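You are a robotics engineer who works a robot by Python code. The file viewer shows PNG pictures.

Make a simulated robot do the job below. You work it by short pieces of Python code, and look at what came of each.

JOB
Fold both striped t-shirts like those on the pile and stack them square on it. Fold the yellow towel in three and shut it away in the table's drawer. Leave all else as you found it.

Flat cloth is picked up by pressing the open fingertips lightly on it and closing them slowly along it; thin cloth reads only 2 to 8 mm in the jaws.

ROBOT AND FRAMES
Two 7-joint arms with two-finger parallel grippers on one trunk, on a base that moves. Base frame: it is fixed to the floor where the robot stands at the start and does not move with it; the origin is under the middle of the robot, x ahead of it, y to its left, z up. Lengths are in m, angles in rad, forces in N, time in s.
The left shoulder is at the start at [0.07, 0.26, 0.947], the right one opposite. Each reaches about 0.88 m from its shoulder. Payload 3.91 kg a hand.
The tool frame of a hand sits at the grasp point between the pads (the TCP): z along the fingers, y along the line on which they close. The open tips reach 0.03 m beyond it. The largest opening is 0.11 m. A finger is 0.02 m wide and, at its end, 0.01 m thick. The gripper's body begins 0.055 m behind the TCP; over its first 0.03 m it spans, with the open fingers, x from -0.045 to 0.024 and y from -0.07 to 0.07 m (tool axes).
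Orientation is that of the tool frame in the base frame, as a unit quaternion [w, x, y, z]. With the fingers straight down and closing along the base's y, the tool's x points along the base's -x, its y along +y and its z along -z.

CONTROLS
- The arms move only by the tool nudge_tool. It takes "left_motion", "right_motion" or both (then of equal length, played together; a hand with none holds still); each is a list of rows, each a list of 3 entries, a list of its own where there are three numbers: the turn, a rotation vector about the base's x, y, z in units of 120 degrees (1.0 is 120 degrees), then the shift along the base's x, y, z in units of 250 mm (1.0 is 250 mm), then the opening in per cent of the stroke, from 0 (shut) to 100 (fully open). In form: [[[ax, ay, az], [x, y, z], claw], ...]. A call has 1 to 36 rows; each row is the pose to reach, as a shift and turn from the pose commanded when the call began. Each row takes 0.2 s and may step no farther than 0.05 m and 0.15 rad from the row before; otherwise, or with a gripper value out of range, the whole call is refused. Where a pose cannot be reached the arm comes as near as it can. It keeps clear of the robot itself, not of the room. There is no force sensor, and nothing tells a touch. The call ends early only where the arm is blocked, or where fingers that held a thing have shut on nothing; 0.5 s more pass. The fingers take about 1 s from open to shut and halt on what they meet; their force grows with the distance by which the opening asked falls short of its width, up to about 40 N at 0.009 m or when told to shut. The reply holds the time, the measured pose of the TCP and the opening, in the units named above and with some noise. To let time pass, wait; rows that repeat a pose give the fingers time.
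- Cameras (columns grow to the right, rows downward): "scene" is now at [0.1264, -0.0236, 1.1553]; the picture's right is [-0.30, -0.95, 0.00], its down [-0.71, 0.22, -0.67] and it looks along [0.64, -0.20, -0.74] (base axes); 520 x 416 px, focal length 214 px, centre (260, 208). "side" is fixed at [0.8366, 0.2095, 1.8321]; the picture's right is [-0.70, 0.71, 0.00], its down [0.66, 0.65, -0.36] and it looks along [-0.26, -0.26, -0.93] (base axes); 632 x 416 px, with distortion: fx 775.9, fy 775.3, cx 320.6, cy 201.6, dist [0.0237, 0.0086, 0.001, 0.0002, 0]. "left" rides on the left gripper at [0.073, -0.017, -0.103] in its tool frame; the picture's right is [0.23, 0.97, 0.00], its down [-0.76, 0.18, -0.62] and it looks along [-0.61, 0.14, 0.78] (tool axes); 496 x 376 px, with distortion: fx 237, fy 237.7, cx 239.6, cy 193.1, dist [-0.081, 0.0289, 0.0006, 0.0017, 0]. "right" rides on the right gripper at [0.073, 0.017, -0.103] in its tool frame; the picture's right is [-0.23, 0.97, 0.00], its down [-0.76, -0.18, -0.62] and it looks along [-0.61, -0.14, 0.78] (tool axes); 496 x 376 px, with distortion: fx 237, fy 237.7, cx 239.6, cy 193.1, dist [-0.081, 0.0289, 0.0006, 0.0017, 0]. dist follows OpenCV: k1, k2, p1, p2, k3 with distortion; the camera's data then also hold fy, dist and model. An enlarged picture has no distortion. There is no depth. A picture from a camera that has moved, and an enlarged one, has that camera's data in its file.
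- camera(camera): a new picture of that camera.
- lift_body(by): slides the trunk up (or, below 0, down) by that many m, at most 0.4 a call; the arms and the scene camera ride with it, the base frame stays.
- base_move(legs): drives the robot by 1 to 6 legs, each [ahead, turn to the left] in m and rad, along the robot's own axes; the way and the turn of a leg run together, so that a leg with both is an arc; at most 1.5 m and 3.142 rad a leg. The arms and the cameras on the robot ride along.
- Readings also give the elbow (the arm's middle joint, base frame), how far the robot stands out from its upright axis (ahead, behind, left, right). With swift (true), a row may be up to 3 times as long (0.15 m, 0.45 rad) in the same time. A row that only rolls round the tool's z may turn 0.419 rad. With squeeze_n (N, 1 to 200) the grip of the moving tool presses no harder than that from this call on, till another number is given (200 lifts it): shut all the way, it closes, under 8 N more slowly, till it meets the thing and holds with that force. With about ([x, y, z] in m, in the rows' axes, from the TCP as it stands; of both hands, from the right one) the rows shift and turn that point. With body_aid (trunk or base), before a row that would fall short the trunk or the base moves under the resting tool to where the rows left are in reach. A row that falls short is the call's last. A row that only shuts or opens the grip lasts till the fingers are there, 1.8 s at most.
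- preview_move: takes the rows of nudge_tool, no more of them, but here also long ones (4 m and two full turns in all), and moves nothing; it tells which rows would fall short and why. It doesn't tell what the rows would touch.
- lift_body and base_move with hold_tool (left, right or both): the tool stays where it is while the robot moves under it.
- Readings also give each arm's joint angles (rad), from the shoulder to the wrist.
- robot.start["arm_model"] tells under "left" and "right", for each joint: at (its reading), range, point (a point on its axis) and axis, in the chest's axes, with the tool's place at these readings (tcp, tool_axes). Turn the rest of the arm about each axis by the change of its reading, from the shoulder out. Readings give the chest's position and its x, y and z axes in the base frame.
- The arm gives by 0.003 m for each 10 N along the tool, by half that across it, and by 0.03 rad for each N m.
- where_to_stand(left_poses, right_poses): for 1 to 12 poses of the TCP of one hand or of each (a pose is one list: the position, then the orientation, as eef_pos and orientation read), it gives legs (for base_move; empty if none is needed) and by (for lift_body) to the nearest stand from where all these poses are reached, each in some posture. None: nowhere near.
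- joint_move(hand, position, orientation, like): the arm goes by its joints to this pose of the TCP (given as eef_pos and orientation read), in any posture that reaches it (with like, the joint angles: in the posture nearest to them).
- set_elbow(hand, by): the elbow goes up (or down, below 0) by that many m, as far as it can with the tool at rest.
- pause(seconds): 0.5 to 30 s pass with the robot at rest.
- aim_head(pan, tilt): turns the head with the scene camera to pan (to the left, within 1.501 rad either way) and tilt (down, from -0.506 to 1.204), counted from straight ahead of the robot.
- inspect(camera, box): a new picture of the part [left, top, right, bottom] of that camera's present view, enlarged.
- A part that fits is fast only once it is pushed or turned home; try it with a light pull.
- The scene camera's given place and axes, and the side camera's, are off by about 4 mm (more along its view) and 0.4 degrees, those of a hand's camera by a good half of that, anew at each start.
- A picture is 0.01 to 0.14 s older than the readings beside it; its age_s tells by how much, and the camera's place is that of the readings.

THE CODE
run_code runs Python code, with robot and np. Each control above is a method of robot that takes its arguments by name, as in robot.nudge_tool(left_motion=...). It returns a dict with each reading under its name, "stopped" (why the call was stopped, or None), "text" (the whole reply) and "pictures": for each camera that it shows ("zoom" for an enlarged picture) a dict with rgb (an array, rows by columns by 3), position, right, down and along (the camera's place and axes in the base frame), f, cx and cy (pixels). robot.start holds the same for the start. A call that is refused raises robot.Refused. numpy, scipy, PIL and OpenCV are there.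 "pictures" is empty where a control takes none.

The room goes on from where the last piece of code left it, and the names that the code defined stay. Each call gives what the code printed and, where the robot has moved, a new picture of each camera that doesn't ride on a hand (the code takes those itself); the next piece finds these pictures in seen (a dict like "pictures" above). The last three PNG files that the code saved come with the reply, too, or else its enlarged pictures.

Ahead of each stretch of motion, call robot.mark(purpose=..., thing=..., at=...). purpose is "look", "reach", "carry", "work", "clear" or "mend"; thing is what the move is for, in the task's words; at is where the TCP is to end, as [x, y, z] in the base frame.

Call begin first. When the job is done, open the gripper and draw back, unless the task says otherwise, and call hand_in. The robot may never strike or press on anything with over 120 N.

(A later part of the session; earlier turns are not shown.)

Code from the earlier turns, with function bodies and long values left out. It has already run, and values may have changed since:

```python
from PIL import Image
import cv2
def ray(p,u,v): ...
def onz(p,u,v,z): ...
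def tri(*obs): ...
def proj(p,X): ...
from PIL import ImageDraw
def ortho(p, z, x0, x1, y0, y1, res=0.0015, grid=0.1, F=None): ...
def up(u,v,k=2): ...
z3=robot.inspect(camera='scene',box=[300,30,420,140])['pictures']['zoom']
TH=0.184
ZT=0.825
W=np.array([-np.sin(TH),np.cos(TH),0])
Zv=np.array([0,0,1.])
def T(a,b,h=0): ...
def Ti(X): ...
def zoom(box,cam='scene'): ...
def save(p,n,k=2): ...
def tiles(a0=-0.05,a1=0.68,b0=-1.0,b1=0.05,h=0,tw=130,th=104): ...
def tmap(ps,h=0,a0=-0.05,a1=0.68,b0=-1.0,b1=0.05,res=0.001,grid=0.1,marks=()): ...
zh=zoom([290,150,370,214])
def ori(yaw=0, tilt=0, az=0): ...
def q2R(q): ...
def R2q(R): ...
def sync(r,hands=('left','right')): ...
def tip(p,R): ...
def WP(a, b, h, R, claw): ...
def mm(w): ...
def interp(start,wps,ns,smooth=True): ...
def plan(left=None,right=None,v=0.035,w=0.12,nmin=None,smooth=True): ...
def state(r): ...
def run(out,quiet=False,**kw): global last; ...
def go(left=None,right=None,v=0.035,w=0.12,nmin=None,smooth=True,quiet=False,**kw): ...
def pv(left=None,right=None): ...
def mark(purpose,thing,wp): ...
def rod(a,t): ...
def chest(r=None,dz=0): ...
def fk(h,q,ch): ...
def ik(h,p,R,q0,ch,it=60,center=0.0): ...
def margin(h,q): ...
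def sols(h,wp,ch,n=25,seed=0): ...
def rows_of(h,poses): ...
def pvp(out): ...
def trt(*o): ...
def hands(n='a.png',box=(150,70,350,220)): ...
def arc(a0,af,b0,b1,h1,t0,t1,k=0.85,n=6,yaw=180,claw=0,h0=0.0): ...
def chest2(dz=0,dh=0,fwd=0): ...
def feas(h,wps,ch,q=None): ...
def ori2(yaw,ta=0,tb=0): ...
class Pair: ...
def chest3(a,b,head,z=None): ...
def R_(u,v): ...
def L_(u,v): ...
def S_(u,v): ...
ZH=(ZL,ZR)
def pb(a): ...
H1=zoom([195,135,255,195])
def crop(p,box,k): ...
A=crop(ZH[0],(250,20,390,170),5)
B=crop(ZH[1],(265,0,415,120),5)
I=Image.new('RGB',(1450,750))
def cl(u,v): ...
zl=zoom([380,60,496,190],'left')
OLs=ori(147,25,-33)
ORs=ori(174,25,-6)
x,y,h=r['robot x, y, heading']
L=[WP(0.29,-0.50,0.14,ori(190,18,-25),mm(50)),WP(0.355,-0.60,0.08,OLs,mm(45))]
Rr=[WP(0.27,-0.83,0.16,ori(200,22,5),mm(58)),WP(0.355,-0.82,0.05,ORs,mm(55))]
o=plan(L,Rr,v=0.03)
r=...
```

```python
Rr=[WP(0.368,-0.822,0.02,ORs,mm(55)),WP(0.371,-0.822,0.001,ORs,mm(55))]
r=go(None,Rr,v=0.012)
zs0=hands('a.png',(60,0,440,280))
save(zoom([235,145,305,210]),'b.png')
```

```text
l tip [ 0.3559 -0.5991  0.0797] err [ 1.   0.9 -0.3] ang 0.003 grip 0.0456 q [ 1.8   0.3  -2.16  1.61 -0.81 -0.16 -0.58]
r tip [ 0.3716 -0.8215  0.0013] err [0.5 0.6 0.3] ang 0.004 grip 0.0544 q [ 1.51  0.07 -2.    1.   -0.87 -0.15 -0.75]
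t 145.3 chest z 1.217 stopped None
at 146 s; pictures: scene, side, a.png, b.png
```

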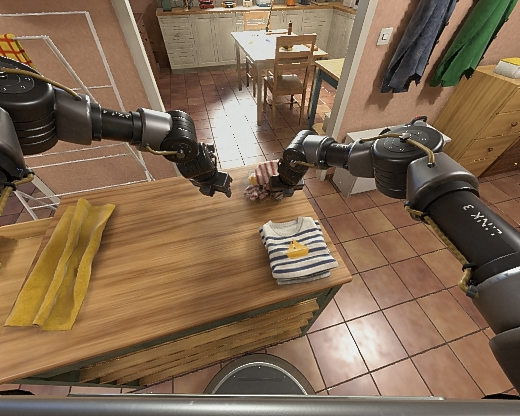

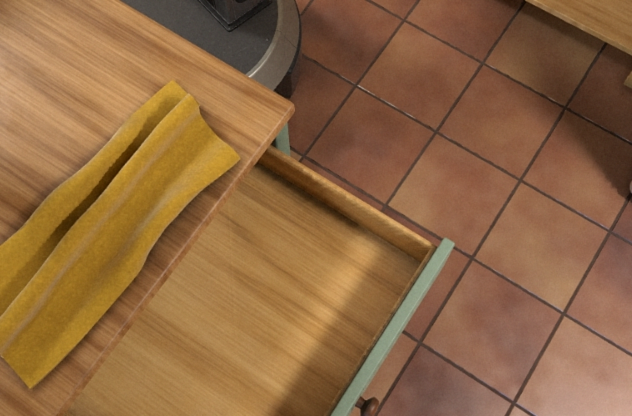

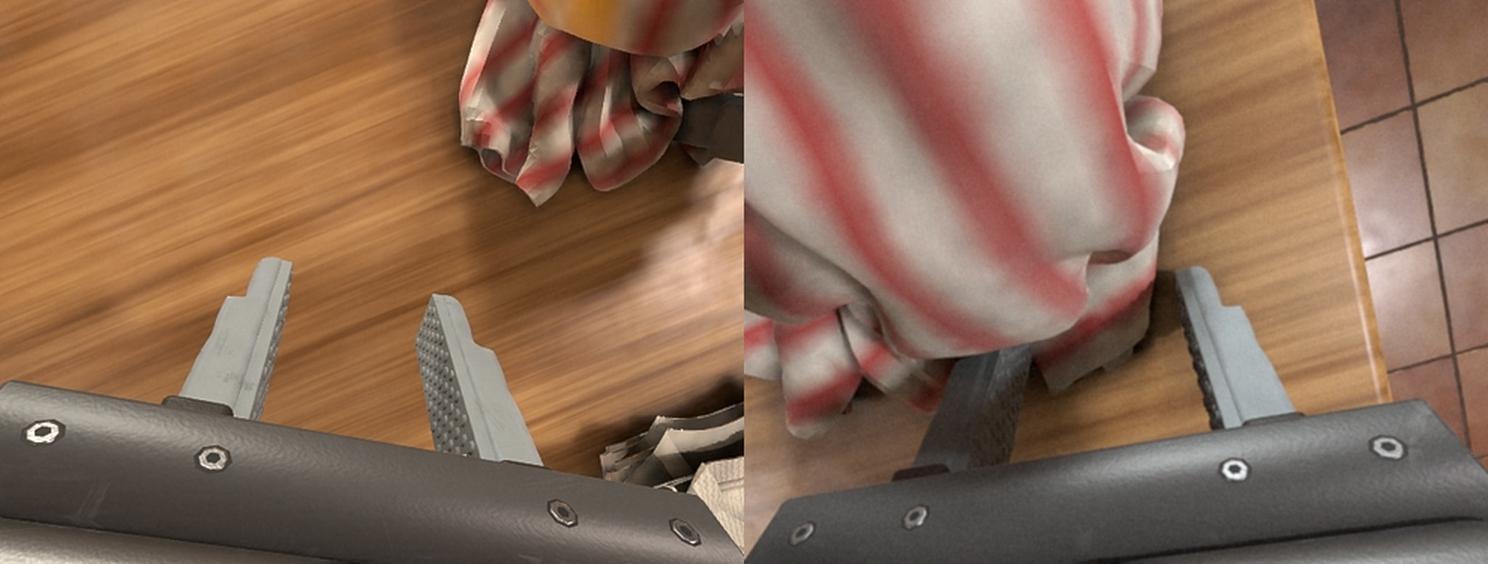

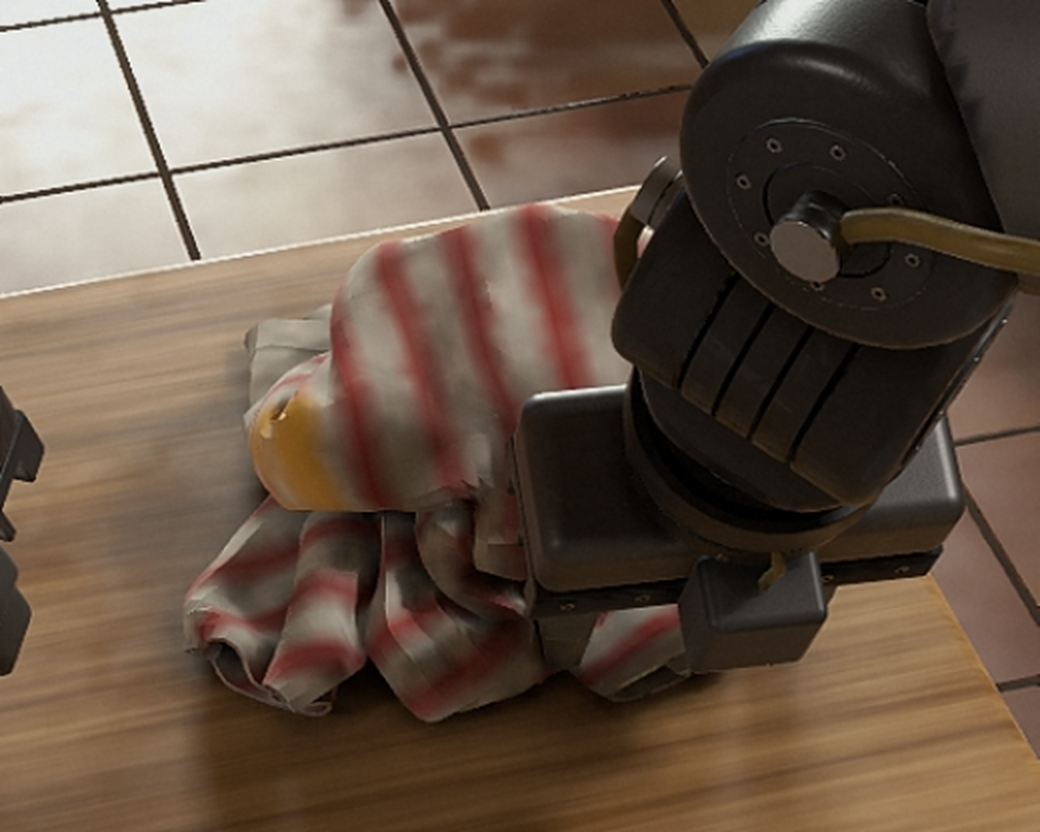

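```python
Rr=[WP(0.367,-0.825,-0.0012,ORs,mm(50)),WP(0.367,-0.825,-0.0012,ORs,0),WP(0.367,-0.825,-0.0012,ORs,0)]
r=go(None,Rr,nmin=[1,8,2],smooth=False)
if r['right_grip_width']>0.0015:
    Rr=[WP(0.355,-0.845,0.02,ori2(174,25,6),0),WP(0.345,-0.865,0.035,ori2(174,25,14),0)]
    L=[WP(0.37,-0.63,0.07,OLs,mm(45)),WP(0.388,-0.682,0.05,OLs,mm(45))]
    o=plan(L,Rr,v=0.02)
    if pvp(o):
        mark('reach','sleeve of the crumpled striped t-shirt',L[-1])
        r=run(o)
zs0=hands('a.png',(60,0,440,280))
save(zoom([230,145,320,215]),'b.png')
```

```text
l tip [ 0.3554 -0.5996  0.0798] err [ 0.4  0.4 -0.2] ang 0.002 grip 0.0456 q [ 1.8   0.3  -2.16  1.61 -0.81 -0.16 -0.58]
r tip [ 0.3684 -0.8238  0.0007] err [1.2 1.1 1.8] ang 0.006 grip 0.0037 q [ 1.51  0.09 -2.    1.03 -0.87 -0.16 -0.74]
t 149.8 chest z 1.217 stopped None
l tip [ 0.3882 -0.6821  0.049 ] err [ 0.4 -0.1 -1. ] ang 0.005 grip 0.0456 q [ 1.69  0.07 -2.15  1.22 -0.79 -0.04 -0.65]
r tip [ 0.3465 -0.8649  0.0353] err [ 1.5 -0.1  0.3] ang 0.009 grip 0.0037 q [ 1.55  0.37 -1.93  1.21 -0.72  0.06 -0.83]
t 151.5 chest z 1.217 stopped None
at 152 s; pictures: scene, side, a.png, b.png
```

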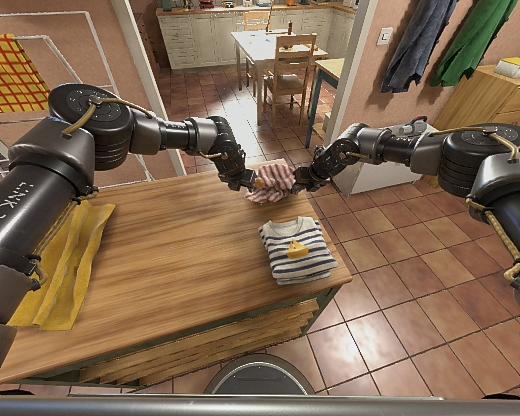

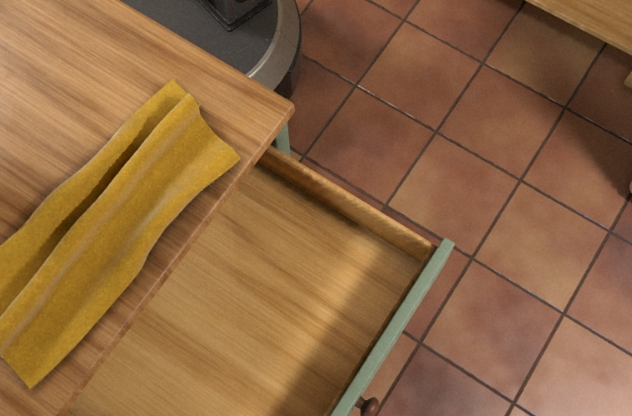

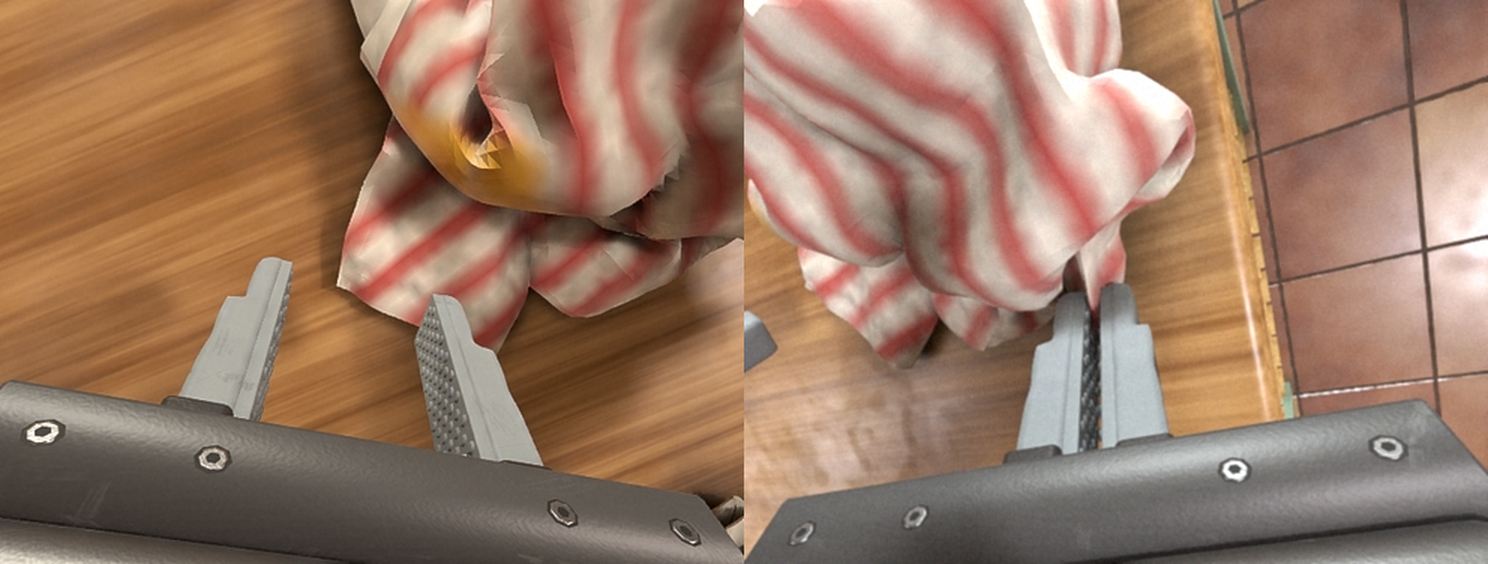

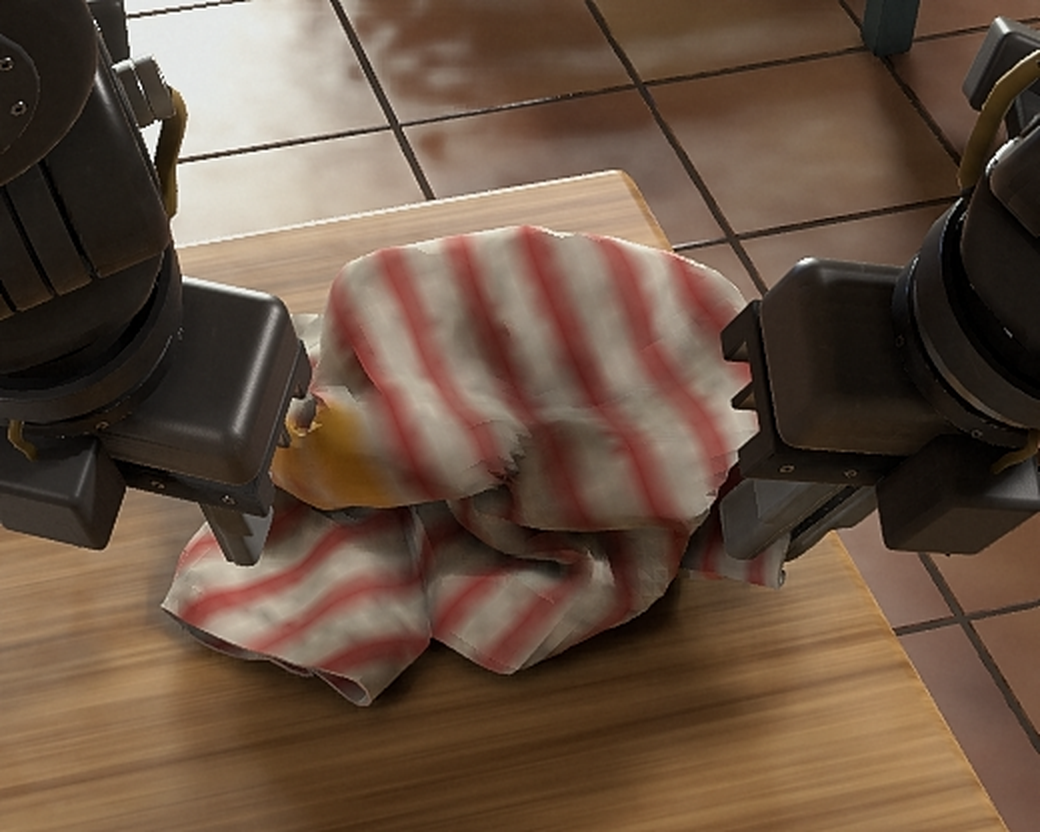

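```python
a1=zoom([230,145,320,215]);ZL,ZR=zs0
print(trt(S_(163,605),L_(338,285),R_(803,283)));print(trt(S_(368,703),R_(903,368)))
print(Ti(onz(ZL,*up(385,135,1.5),ZT+0.008)))
Image.fromarray(np.hstack([np.array(tmap(p,0.005,0.3,0.5,-0.8,-0.6,0.0005,0.02)) for p in (ZL,ZR,a1)])).save('a.png')
```

```text
(array([ 0.3956, -0.6807,  0.0043]), array([2.9, 0.2, 3.1]))
(array([ 0.3368, -0.7347,  0.0053]), array([1., 1.]))
[ 0.4444 -0.7198  0.008 ]
at 152 s; pictures: a.png
```

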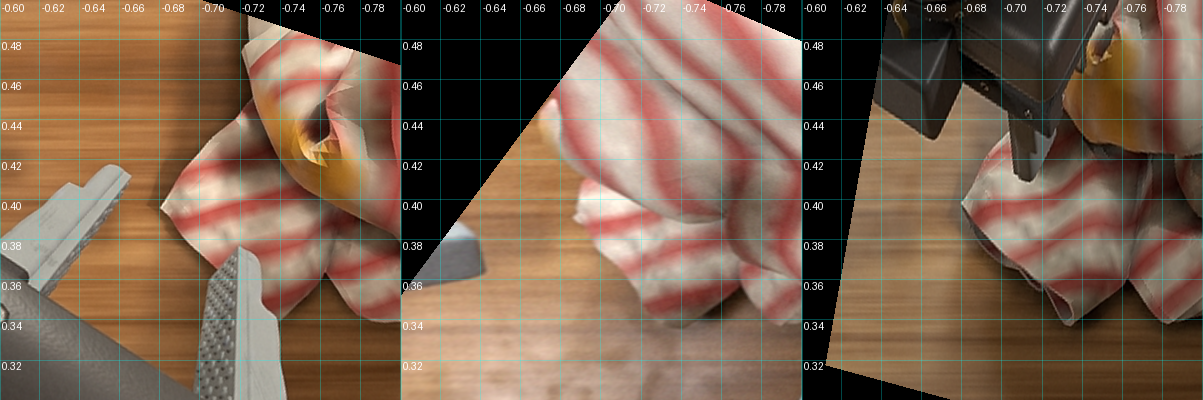

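```python
OLs=ori(140,20,-40)
L=[WP(0.396,-0.708,0.025,OLs,mm(44)),WP(0.399,-0.710,-0.0012,OLs,mm(44))]
o=plan(L,None,v=0.012)
if pvp(o):
    r=run(o)
    zs0=hands('a.png')
    L=[WP(0.399,-0.710,-0.0012,OLs,0)]*2
    r=go(L,None,nmin=[9,2],smooth=False)
    zs0=hands('b.png')
```

```text
l tip [ 0.3996 -0.71    0.0004] err [0.5 0.2 1.5] ang 0.009 grip 0.0445 q [ 1.56 -0.08 -2.24  0.84 -0.74  0.2  -0.86]
r tip [ 0.3453 -0.8645  0.0351] err [0.4 0.3 0.1] ang 0.007 grip 0.0037 q [ 1.55  0.37 -1.93  1.22 -0.72  0.05 -0.83]
t 153.9 chest z 1.217 stopped None
l tip [ 0.3999 -0.7101  0.0004] err [ 0.9 -0.1  1.6] ang 0.001 grip 0.0061 q [ 1.56 -0.09 -2.24  0.82 -0.75  0.21 -0.87]
r tip [ 0.3452 -0.8646  0.0354] err [0.3 0.2 0.4] ang 0.007 grip 0.0037 q [ 1.55  0.37 -1.93  1.22 -0.72  0.05 -0.83]
t 171.7 chest z 1.217 stopped None
at 172 s; pictures: scene, side, a.png, b.png
```

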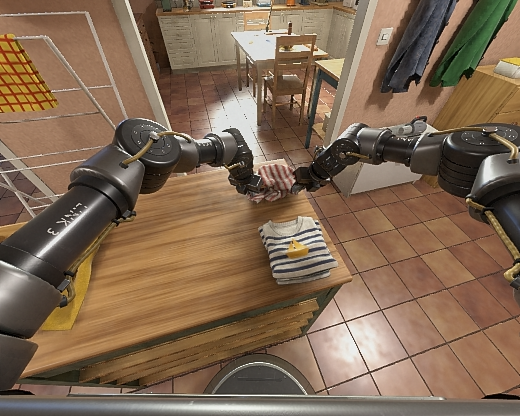

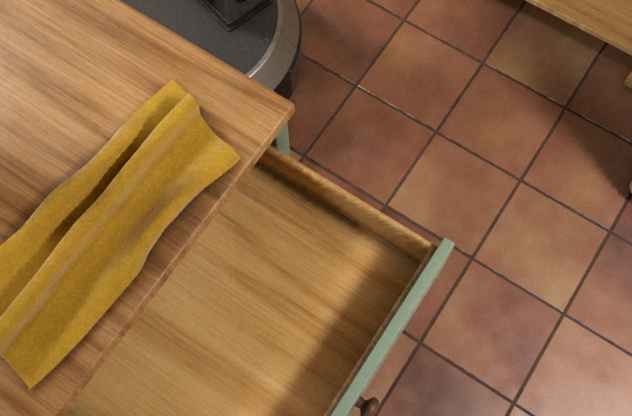

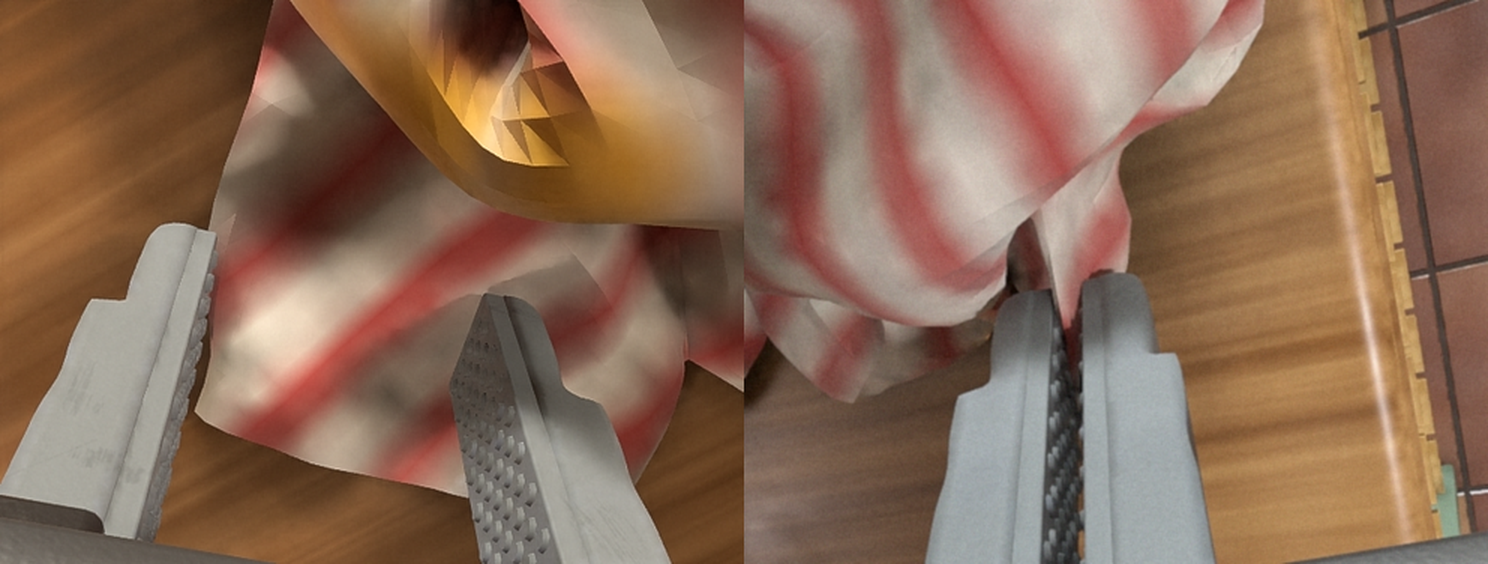

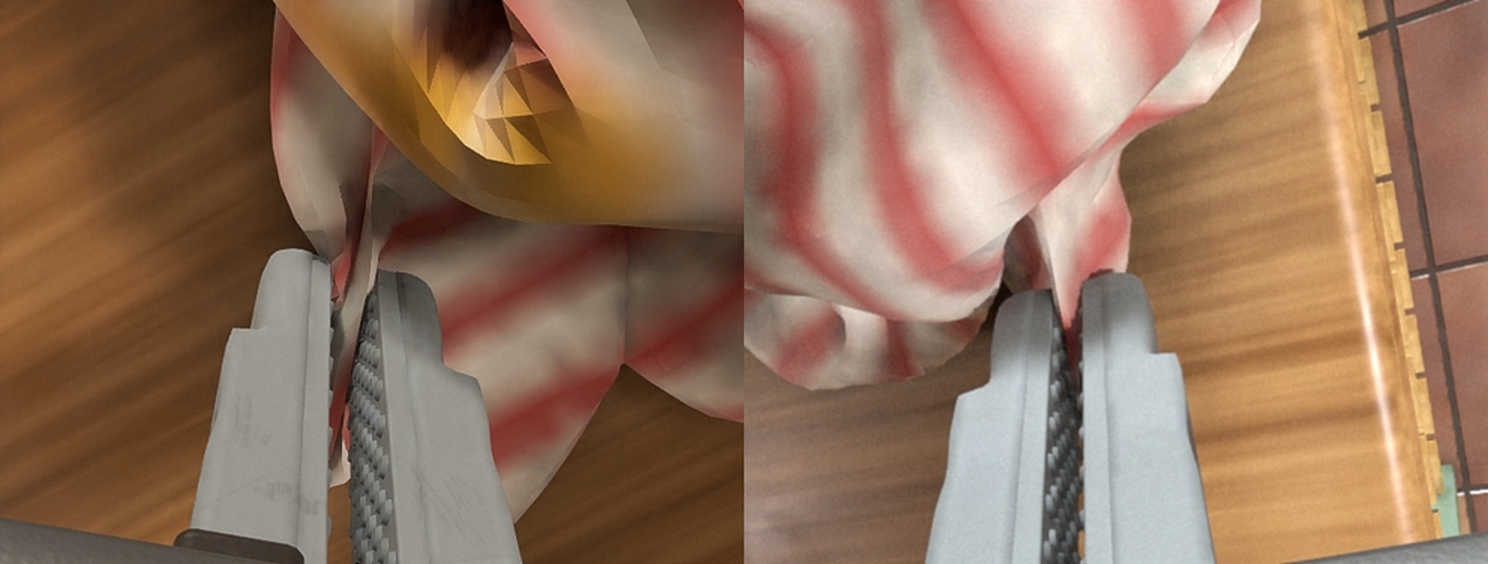

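```python
L=[WP(0.385,-0.64,0.10,ori(152,18,-35),0),WP(0.36,-0.50,0.27,ori(175,15,-20),0),WP(0.31,-0.37,0.44,ori(192,12,-5),0),WP(0.27,-0.33,0.50,ori(195,10,0),0)]
Rr=[WP(0.35,-0.83,0.09,ori2(175,23,10),0),WP(0.35,-0.73,0.22,ori2(178,22,8),0),WP(0.31,-0.615,0.38,ori2(180,18,6),0),WP(0.27,-0.58,0.435,ori2(180,12,5),0)]
o=plan(L,Rr,v=0.032)
if pvp(o):
    mark('work','shake out the crumpled striped t-shirt',L[-1])
    r=run(o)
    zs0=hands('a.png',(0,0,496,376))
    save(zoom([80,20,330,260]),'b.png')
```

```text
21 right hand would fall short: row 19, 20, 21 (row 19: the arm would meet the robot's body; short by 0.015 m and 0.017 rad; no clear posture reaches the last pose from here; it does with the base 0.1 m ahead and 0.0 to the left; it does with the tool turned by [0.244, 0.052, 0.052] rad about the base axes; with body_aid the robot looks for a place from which the rows are in reach)
at 172 s; pictures: scene, side
```

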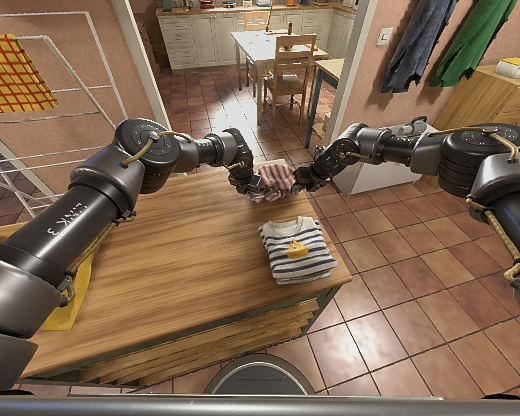

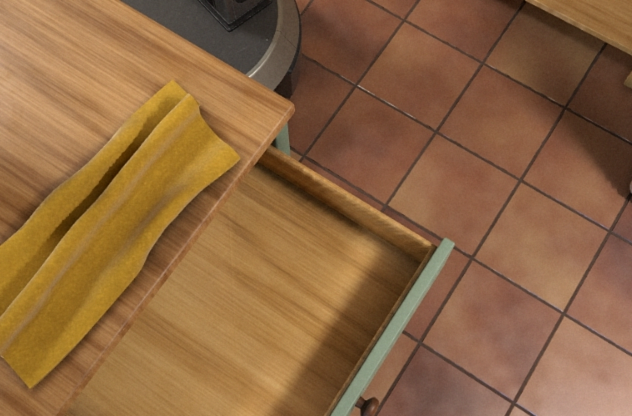

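```python
L=[WP(0.385,-0.64,0.10,ori(152,20,-35),0),WP(0.37,-0.52,0.27,ori(175,24,-20),0),WP(0.35,-0.43,0.43,ori(190,28,-10),0),WP(0.33,-0.40,0.49,ori(192,30,-5),0)]
Rr=[WP(0.35,-0.83,0.09,ori2(175,25,10),0),WP(0.36,-0.75,0.22,ori2(178,27,10),0),WP(0.35,-0.675,0.37,ori2(180,29,10),0),WP(0.33,-0.65,0.425,ori2(180,30,10),0)]
o=plan(L,Rr,v=0.032)
if pvp(o):
    mark('work','shake out the crumpled striped t-shirt',L[-1])
    r=run(o)
    zs0=hands('a.png',(0,0,496,376))
    save(zoom([110,20,360,260]),'b.png')
```

```text
l tip [ 0.3296 -0.3989  0.4903] err [-0.3  0.9  0.3] ang 0.007 grip 0.0037 q [ 2.68  0.53 -2.18  1.65 -1.35  0.44 -0.12]
r tip [ 0.3303 -0.6492  0.4249] err [ 0.4  0.8 -0. ] ang 0.003 grip 0.0037 q [ 2.21 -0.08 -1.69  1.07 -1.26  0.32 -0.55]
t 176.8 chest z 1.217 stopped None
at 178 s; pictures: scene, side, a.png, b.png
```

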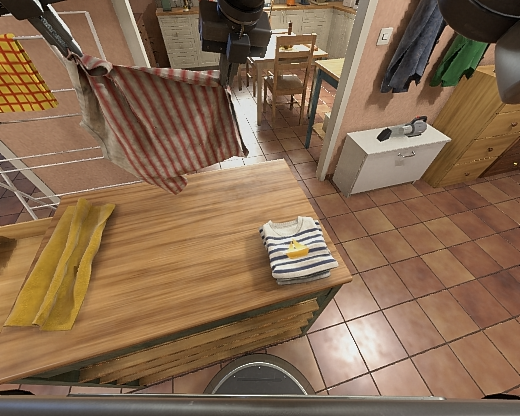

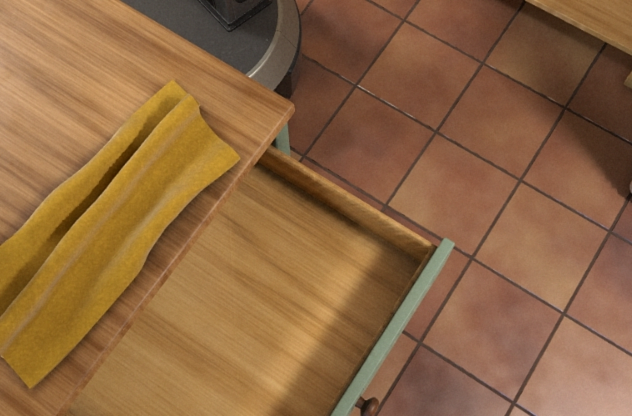

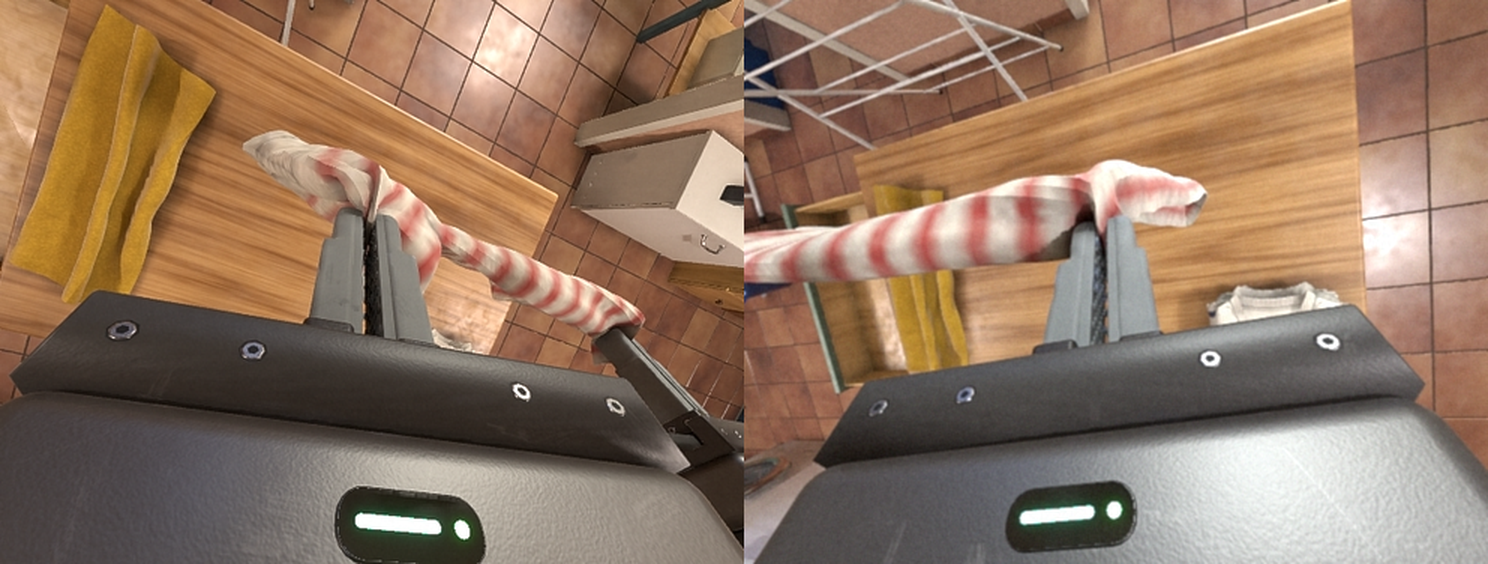

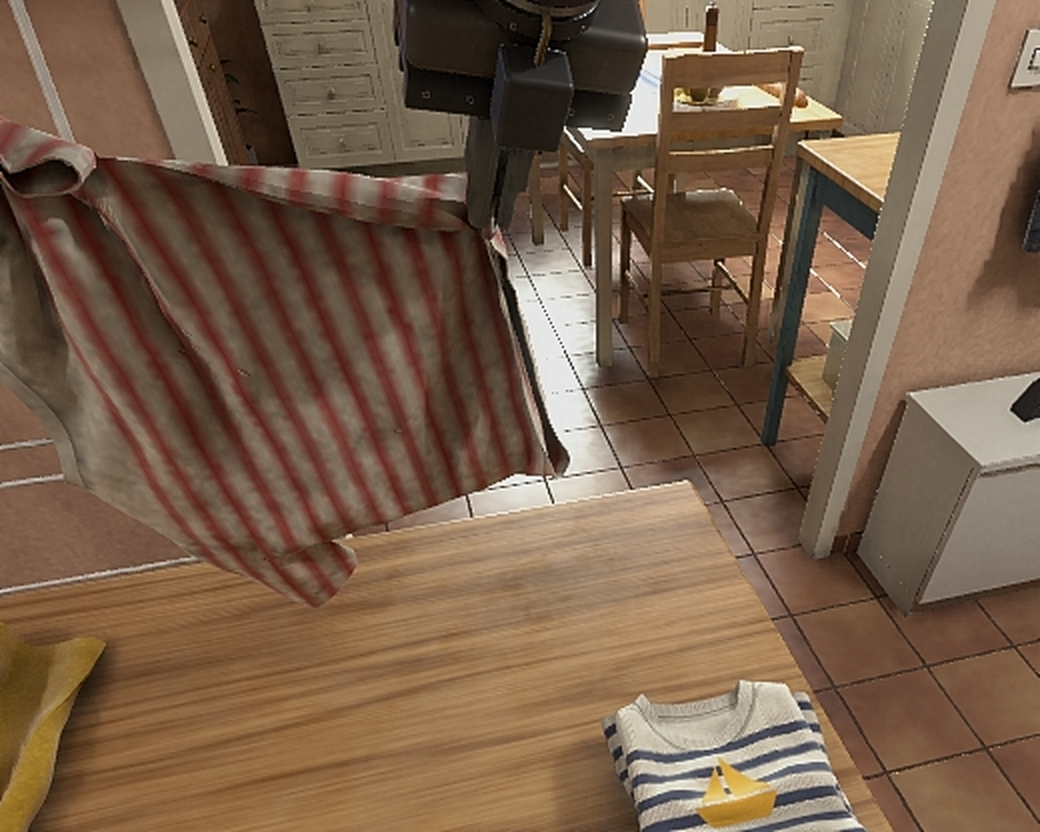

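```python
def vmap(ps,a,b0,b1,h0,h1,res=0.001,grid=0.05):
    if isinstance(ps,dict): ps=[ps]
    Hh,B=np.meshgrid(np.arange(h1,h0,-res),np.arange(b1,b0,-res),indexing='ij')
    P=T(a,0,0)+Hh[...,None]*Zv+B[...,None]*W;im=np.zeros(B.shape+(3,),np.uint8)
    for p in ps:
        u,v=proj(p,P);H,Wd=p['rgb'].shape[:2];ok=(u>=1)&(u<Wd-2)&(v>=1)&(v<H-2)
        im[ok]=cv2.remap(np.ascontiguousarray(p['rgb']),u.astype(np.float32),v.astype(np.float32),cv2.INTER_CUBIC)[ok]
    I=Image.fromarray(im);d=ImageDraw.Draw(I,'RGBA')
    for x in np.arange(np.ceil(h0/grid)*grid,h1,grid):
        r=(h1-x)/res;d.line([0,r,I.width,r],fill=(0,255,255,70));d.text((2,r),'%.2f'%x,fill=(255,255,255,255))
    for y in np.arange(np.ceil(b0/grid)*grid,b1,grid):
        c=(b1-y)/res;d.line([c,0,c,I.height],fill=(0,255,255,70));d.text((c+2,2),'%.2f'%y,fill=(255,255,255,255))
    return I
a1=zoom([30,10,280,210]);vmap(a1,0.347,-0.75,-0.25,-0.02,0.55,0.0007).save('a.png')
```

```text
at 178 s; pictures: a.png
```

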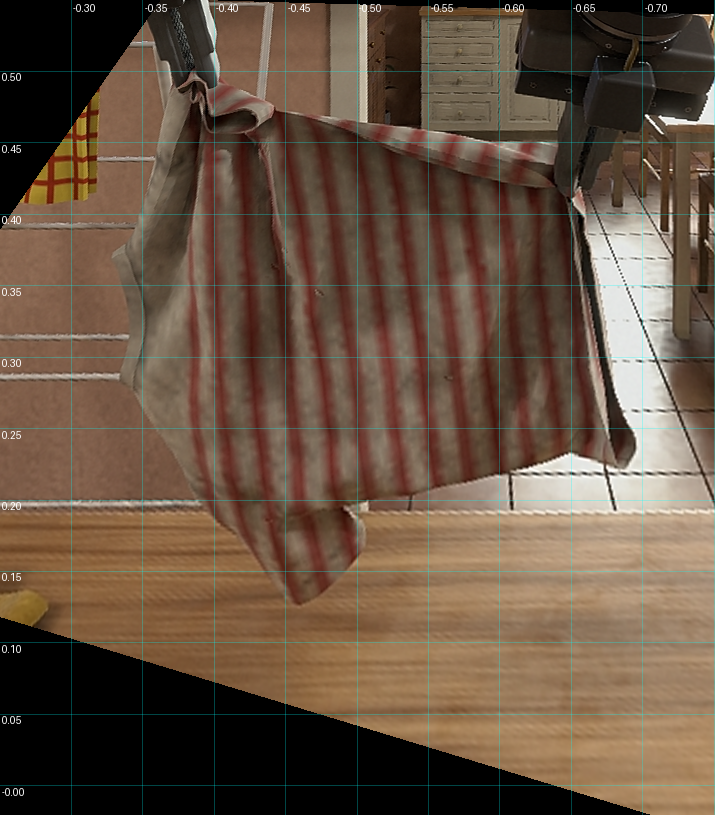

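```python
mark('carry','red-striped t-shirt, to lay it face down',WP(-0.07,-0.335,0.24,ori(190,-20),0))
r=robot.base_move(legs=[[-0.09,np.radians(15)]]);last=r;sync(r);print(state(r))
x,y,h=r['robot x, y, heading'];print(Ti([x,y,0]),np.degrees(h-TH))
L=[WP(0.08,-0.31,0.47,ori(195,5),0),WP(-0.055,-0.335,0.42,ori(190,-18),0),WP(-0.075,-0.335,0.33,ori(188,-22),0),WP(-0.07,-0.335,0.23,ori(188,-25),0)]
Rr=[WP(0.08,-0.55,0.39,ori2(183,5,8),0),WP(-0.055,-0.57,0.33,ori2(180,-18,5),0),WP(-0.075,-0.57,0.24,ori2(180,-22,3),0),WP(-0.07,-0.57,0.14,ori2(180,-25,3),0)]
o=plan(L,Rr,v=0.03)
if pvp(o):
    r=run(o)
    zs0=hands('a.png',(0,0,496,376))
    save(zoom([100,200,350,400]),'b.png')
```

```text
l tip [ 0.1808 -0.2275  0.4899] err [0. 0. 0.] ang 0.000 grip 0.0037 q [ 2.68  0.53 -2.18  1.64 -1.35  0.44 -0.12]
r tip [ 0.2451 -0.4689  0.4246] err [0. 0. 0.] ang 0.000 grip 0.0037 q [ 2.21 -0.08 -1.68  1.07 -1.26  0.32 -0.55]
t 180.0 chest z 1.217 stopped None
[-0.3915 -0.5376 -0.825 ] -0.6875493541569885
l tip [-0.0692 -0.3351  0.2299] err [ 0.9 -0.1 -0.1] ang 0.002 grip 0.0037 q [ 2.23  0.53 -2.06  2.28 -1.04  0.78  0.3 ]
r tip [-0.0697 -0.5702  0.1404] err [0.3 0.  0.5] ang 0.008 grip 0.0037 q [ 1.83  0.13 -1.84  2.02 -1.05  0.53  0.36]
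t 185.3 chest z 1.217 stopped None
at 186 s; pictures: scene, side, a.png, b.png
```

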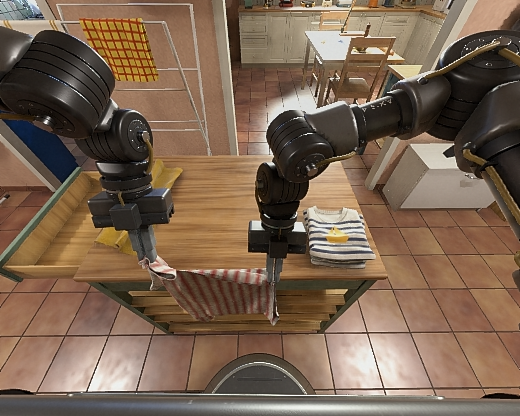

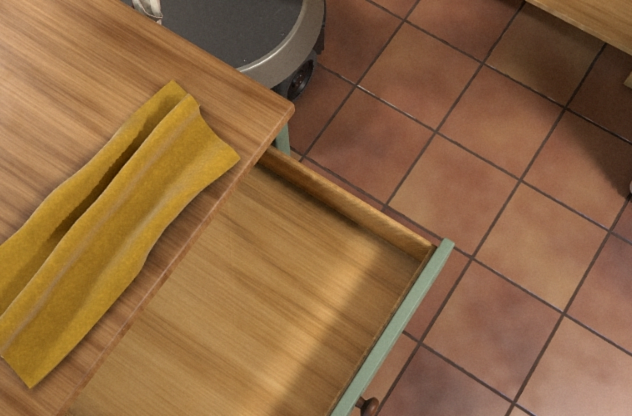

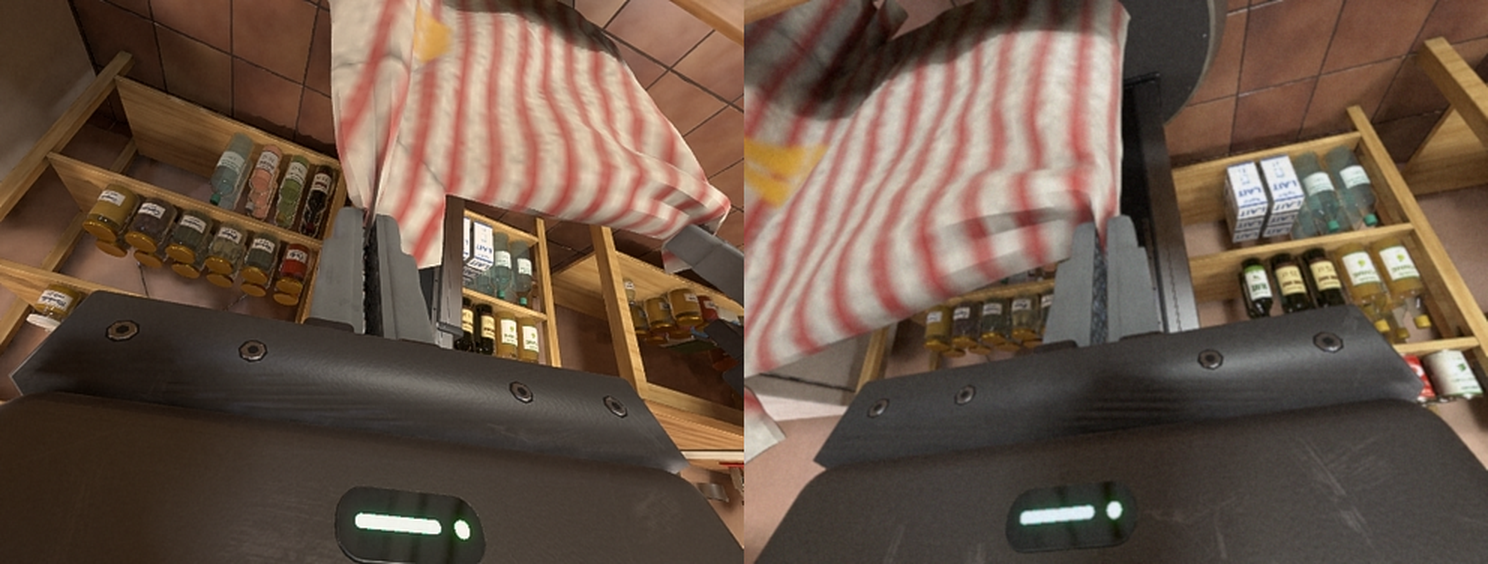

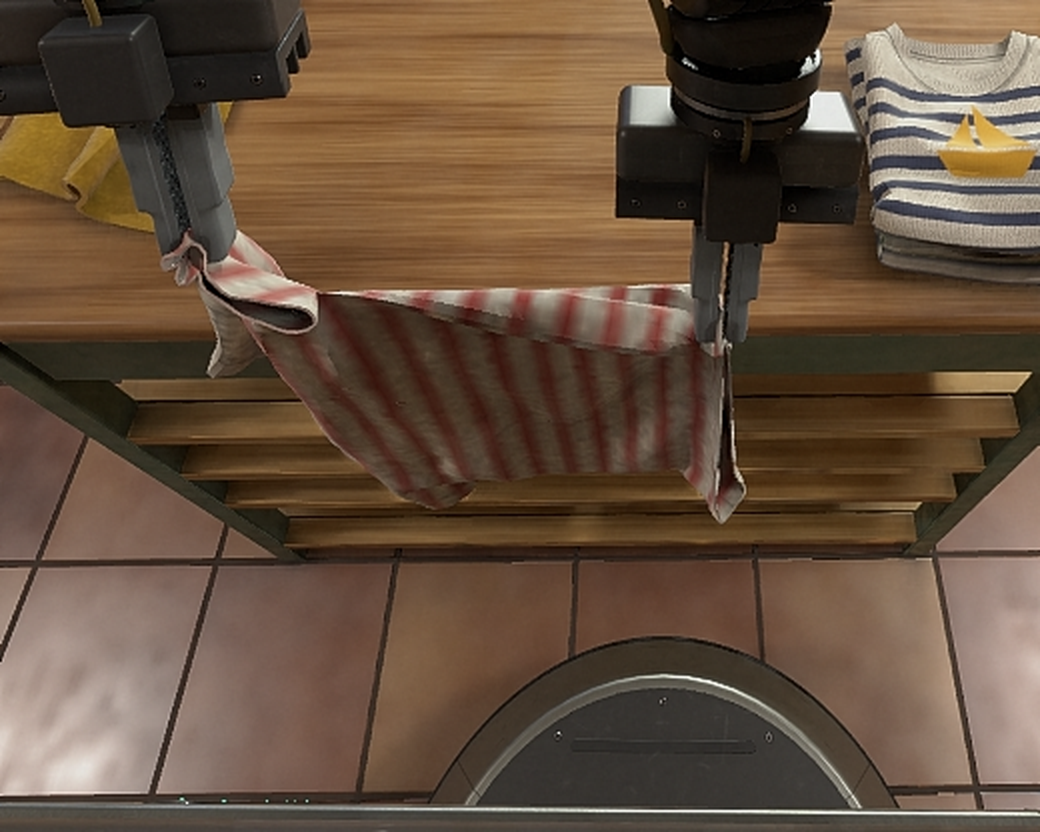

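```python
mark('work','spread the red-striped t-shirt face down',WP(0.31,-0.335,0.06,ori(185,-8),0))
r=robot.base_move(legs=[[0.088,np.radians(0.7)]]);last=r;sync(r);print(state(r))
x,y,h=r['robot x, y, heading'];print(Ti([x,y,0]),np.degrees(h-TH))
L=[WP(0.11,-0.333,0.13,ori(188,-25),0),WP(0.21,-0.333,0.075,ori(188,-22),0),WP(0.30,-0.333,0.055,ori(188,-12),0)]
Rr=[WP(0.07,-0.57,0.06,ori2(180,-25,2),0),WP(0.145,-0.57,0.04,ori2(180,-22,0),0),WP(0.235,-0.57,0.035,ori2(180,-18,0),0)]
o=plan(L,Rr,v=0.025)
if pvp(o):
    r=run(o)
    zs0=hands('a.png',(0,0,496,376))
    tmap(tiles(-0.08,0.42,-0.7,-0.15),0,-0.08,0.42,-0.7,-0.15,0.0006,0.05).save('b.png')
```

```text
l tip [ 0.0151 -0.3319  0.2305] err [0. 0. 0.] ang 0.000 grip 0.0037 q [ 2.23  0.53 -2.06  2.27 -1.04  0.78  0.3 ]
r tip [ 0.0176 -0.5667  0.1411] err [0. 0. 0.] ang 0.000 grip 0.0037 q [ 1.83  0.13 -1.84  2.02 -1.05  0.53  0.36]
t 187.9 chest z 1.217 stopped None
[-0.3031 -0.5375 -0.825 ] -0.11459155902616475
l tip [ 0.3015 -0.3324  0.0544] err [ 1.5  0.5 -0.6] ang 0.005 grip 0.0037 q [ 1.74  0.13 -2.32  1.03 -1.14  0.67 -0.53]
r tip [ 0.2369 -0.5699  0.0345] err [ 1.8  0.1 -0.5] ang 0.004 grip 0.0037 q [ 1.7  -0.17 -2.29  1.02 -1.08  0.77 -0.34]
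t 192.3 chest z 1.217 stopped None
at 193 s; pictures: scene, side, a.png, b.png
```

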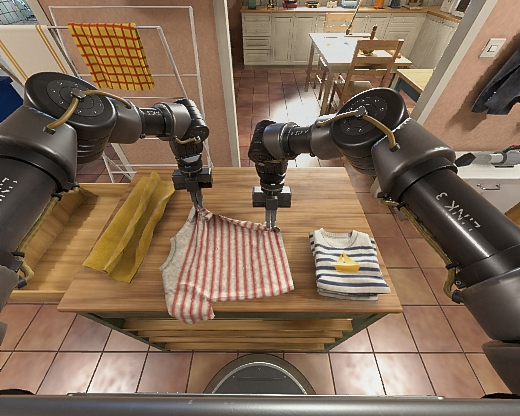

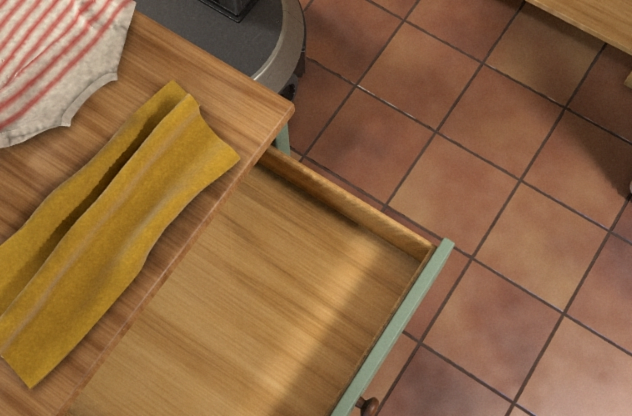

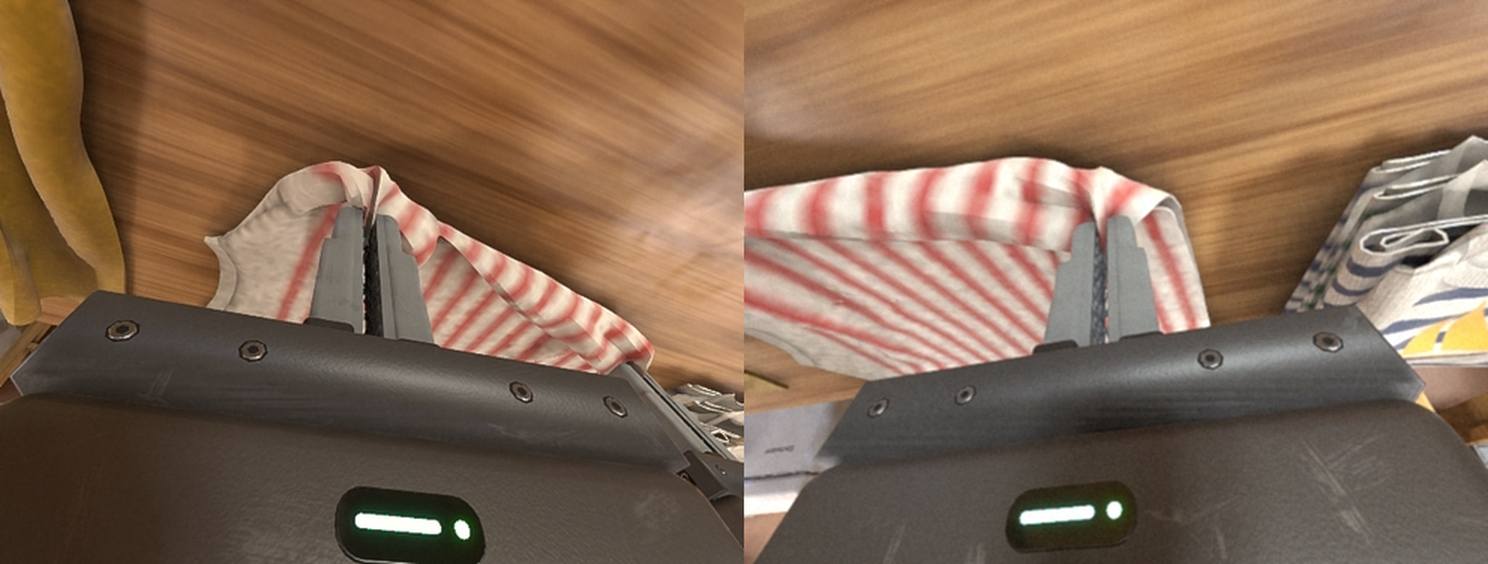

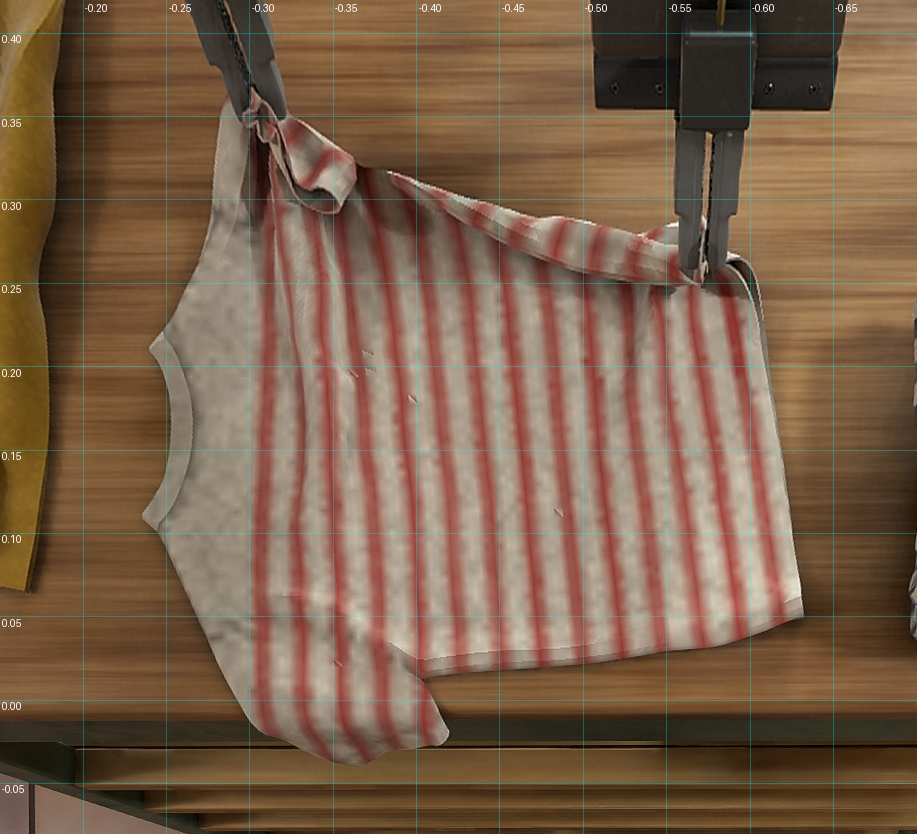

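```python
r=robot.camera(camera='scene');print(r['text'][:60]);print(state(last))
L=[WP(0.34,-0.338,0.045,ori(188,-6),0),WP(0.378,-0.343,0.038,ori(188,2),0)]
Rr=[WP(0.26,-0.574,0.028,ori2(180,-17,0),0),WP(0.282,-0.579,0.024,ori2(180,-15,0),0)]
o=plan(L,Rr,v=0.02)
if pvp(o):
    mark('work','spread the red-striped t-shirt face down',L[-1])
    r=run(o)
    zs0=hands('a.png',(0,0,496,376))
    tmap(tiles(-0.08,0.47,-0.7,-0.15),0,-0.08,0.47,-0.7,-0.15,0.0006,0.05).save('b.png')
```

```text
taken
l tip [ 0.3015 -0.3324  0.0544] err [ 1.5  0.5 -0.6] ang 0.005 grip 0.0037 q [ 1.74  0.13 -2.32  1.03 -1.14  0.67 -0.53]
r tip [ 0.2369 -0.5699  0.0345] err [ 1.8  0.1 -0.5] ang 0.004 grip 0.0037 q [ 1.7  -0.17 -2.29  1.02 -1.08  0.77 -0.34]
t 192.3 chest z 1.217 stopped None
l tip [ 0.3793 -0.3426  0.0371] err [ 1.3  0.4 -0.9] ang 0.002 grip 0.0037 q [ 1.64  0.09 -2.21  0.8  -1.11  0.45 -0.63]
r tip [ 0.2839 -0.5791  0.0234] err [ 1.9 -0.1 -0.6] ang 0.002 grip 0.0037 q [ 1.64 -0.26 -2.48  0.76 -1.02  0.92 -0.44]
t 194.0 chest z 1.217 stopped None
at 194 s; pictures: scene, side, a.png, b.png
```

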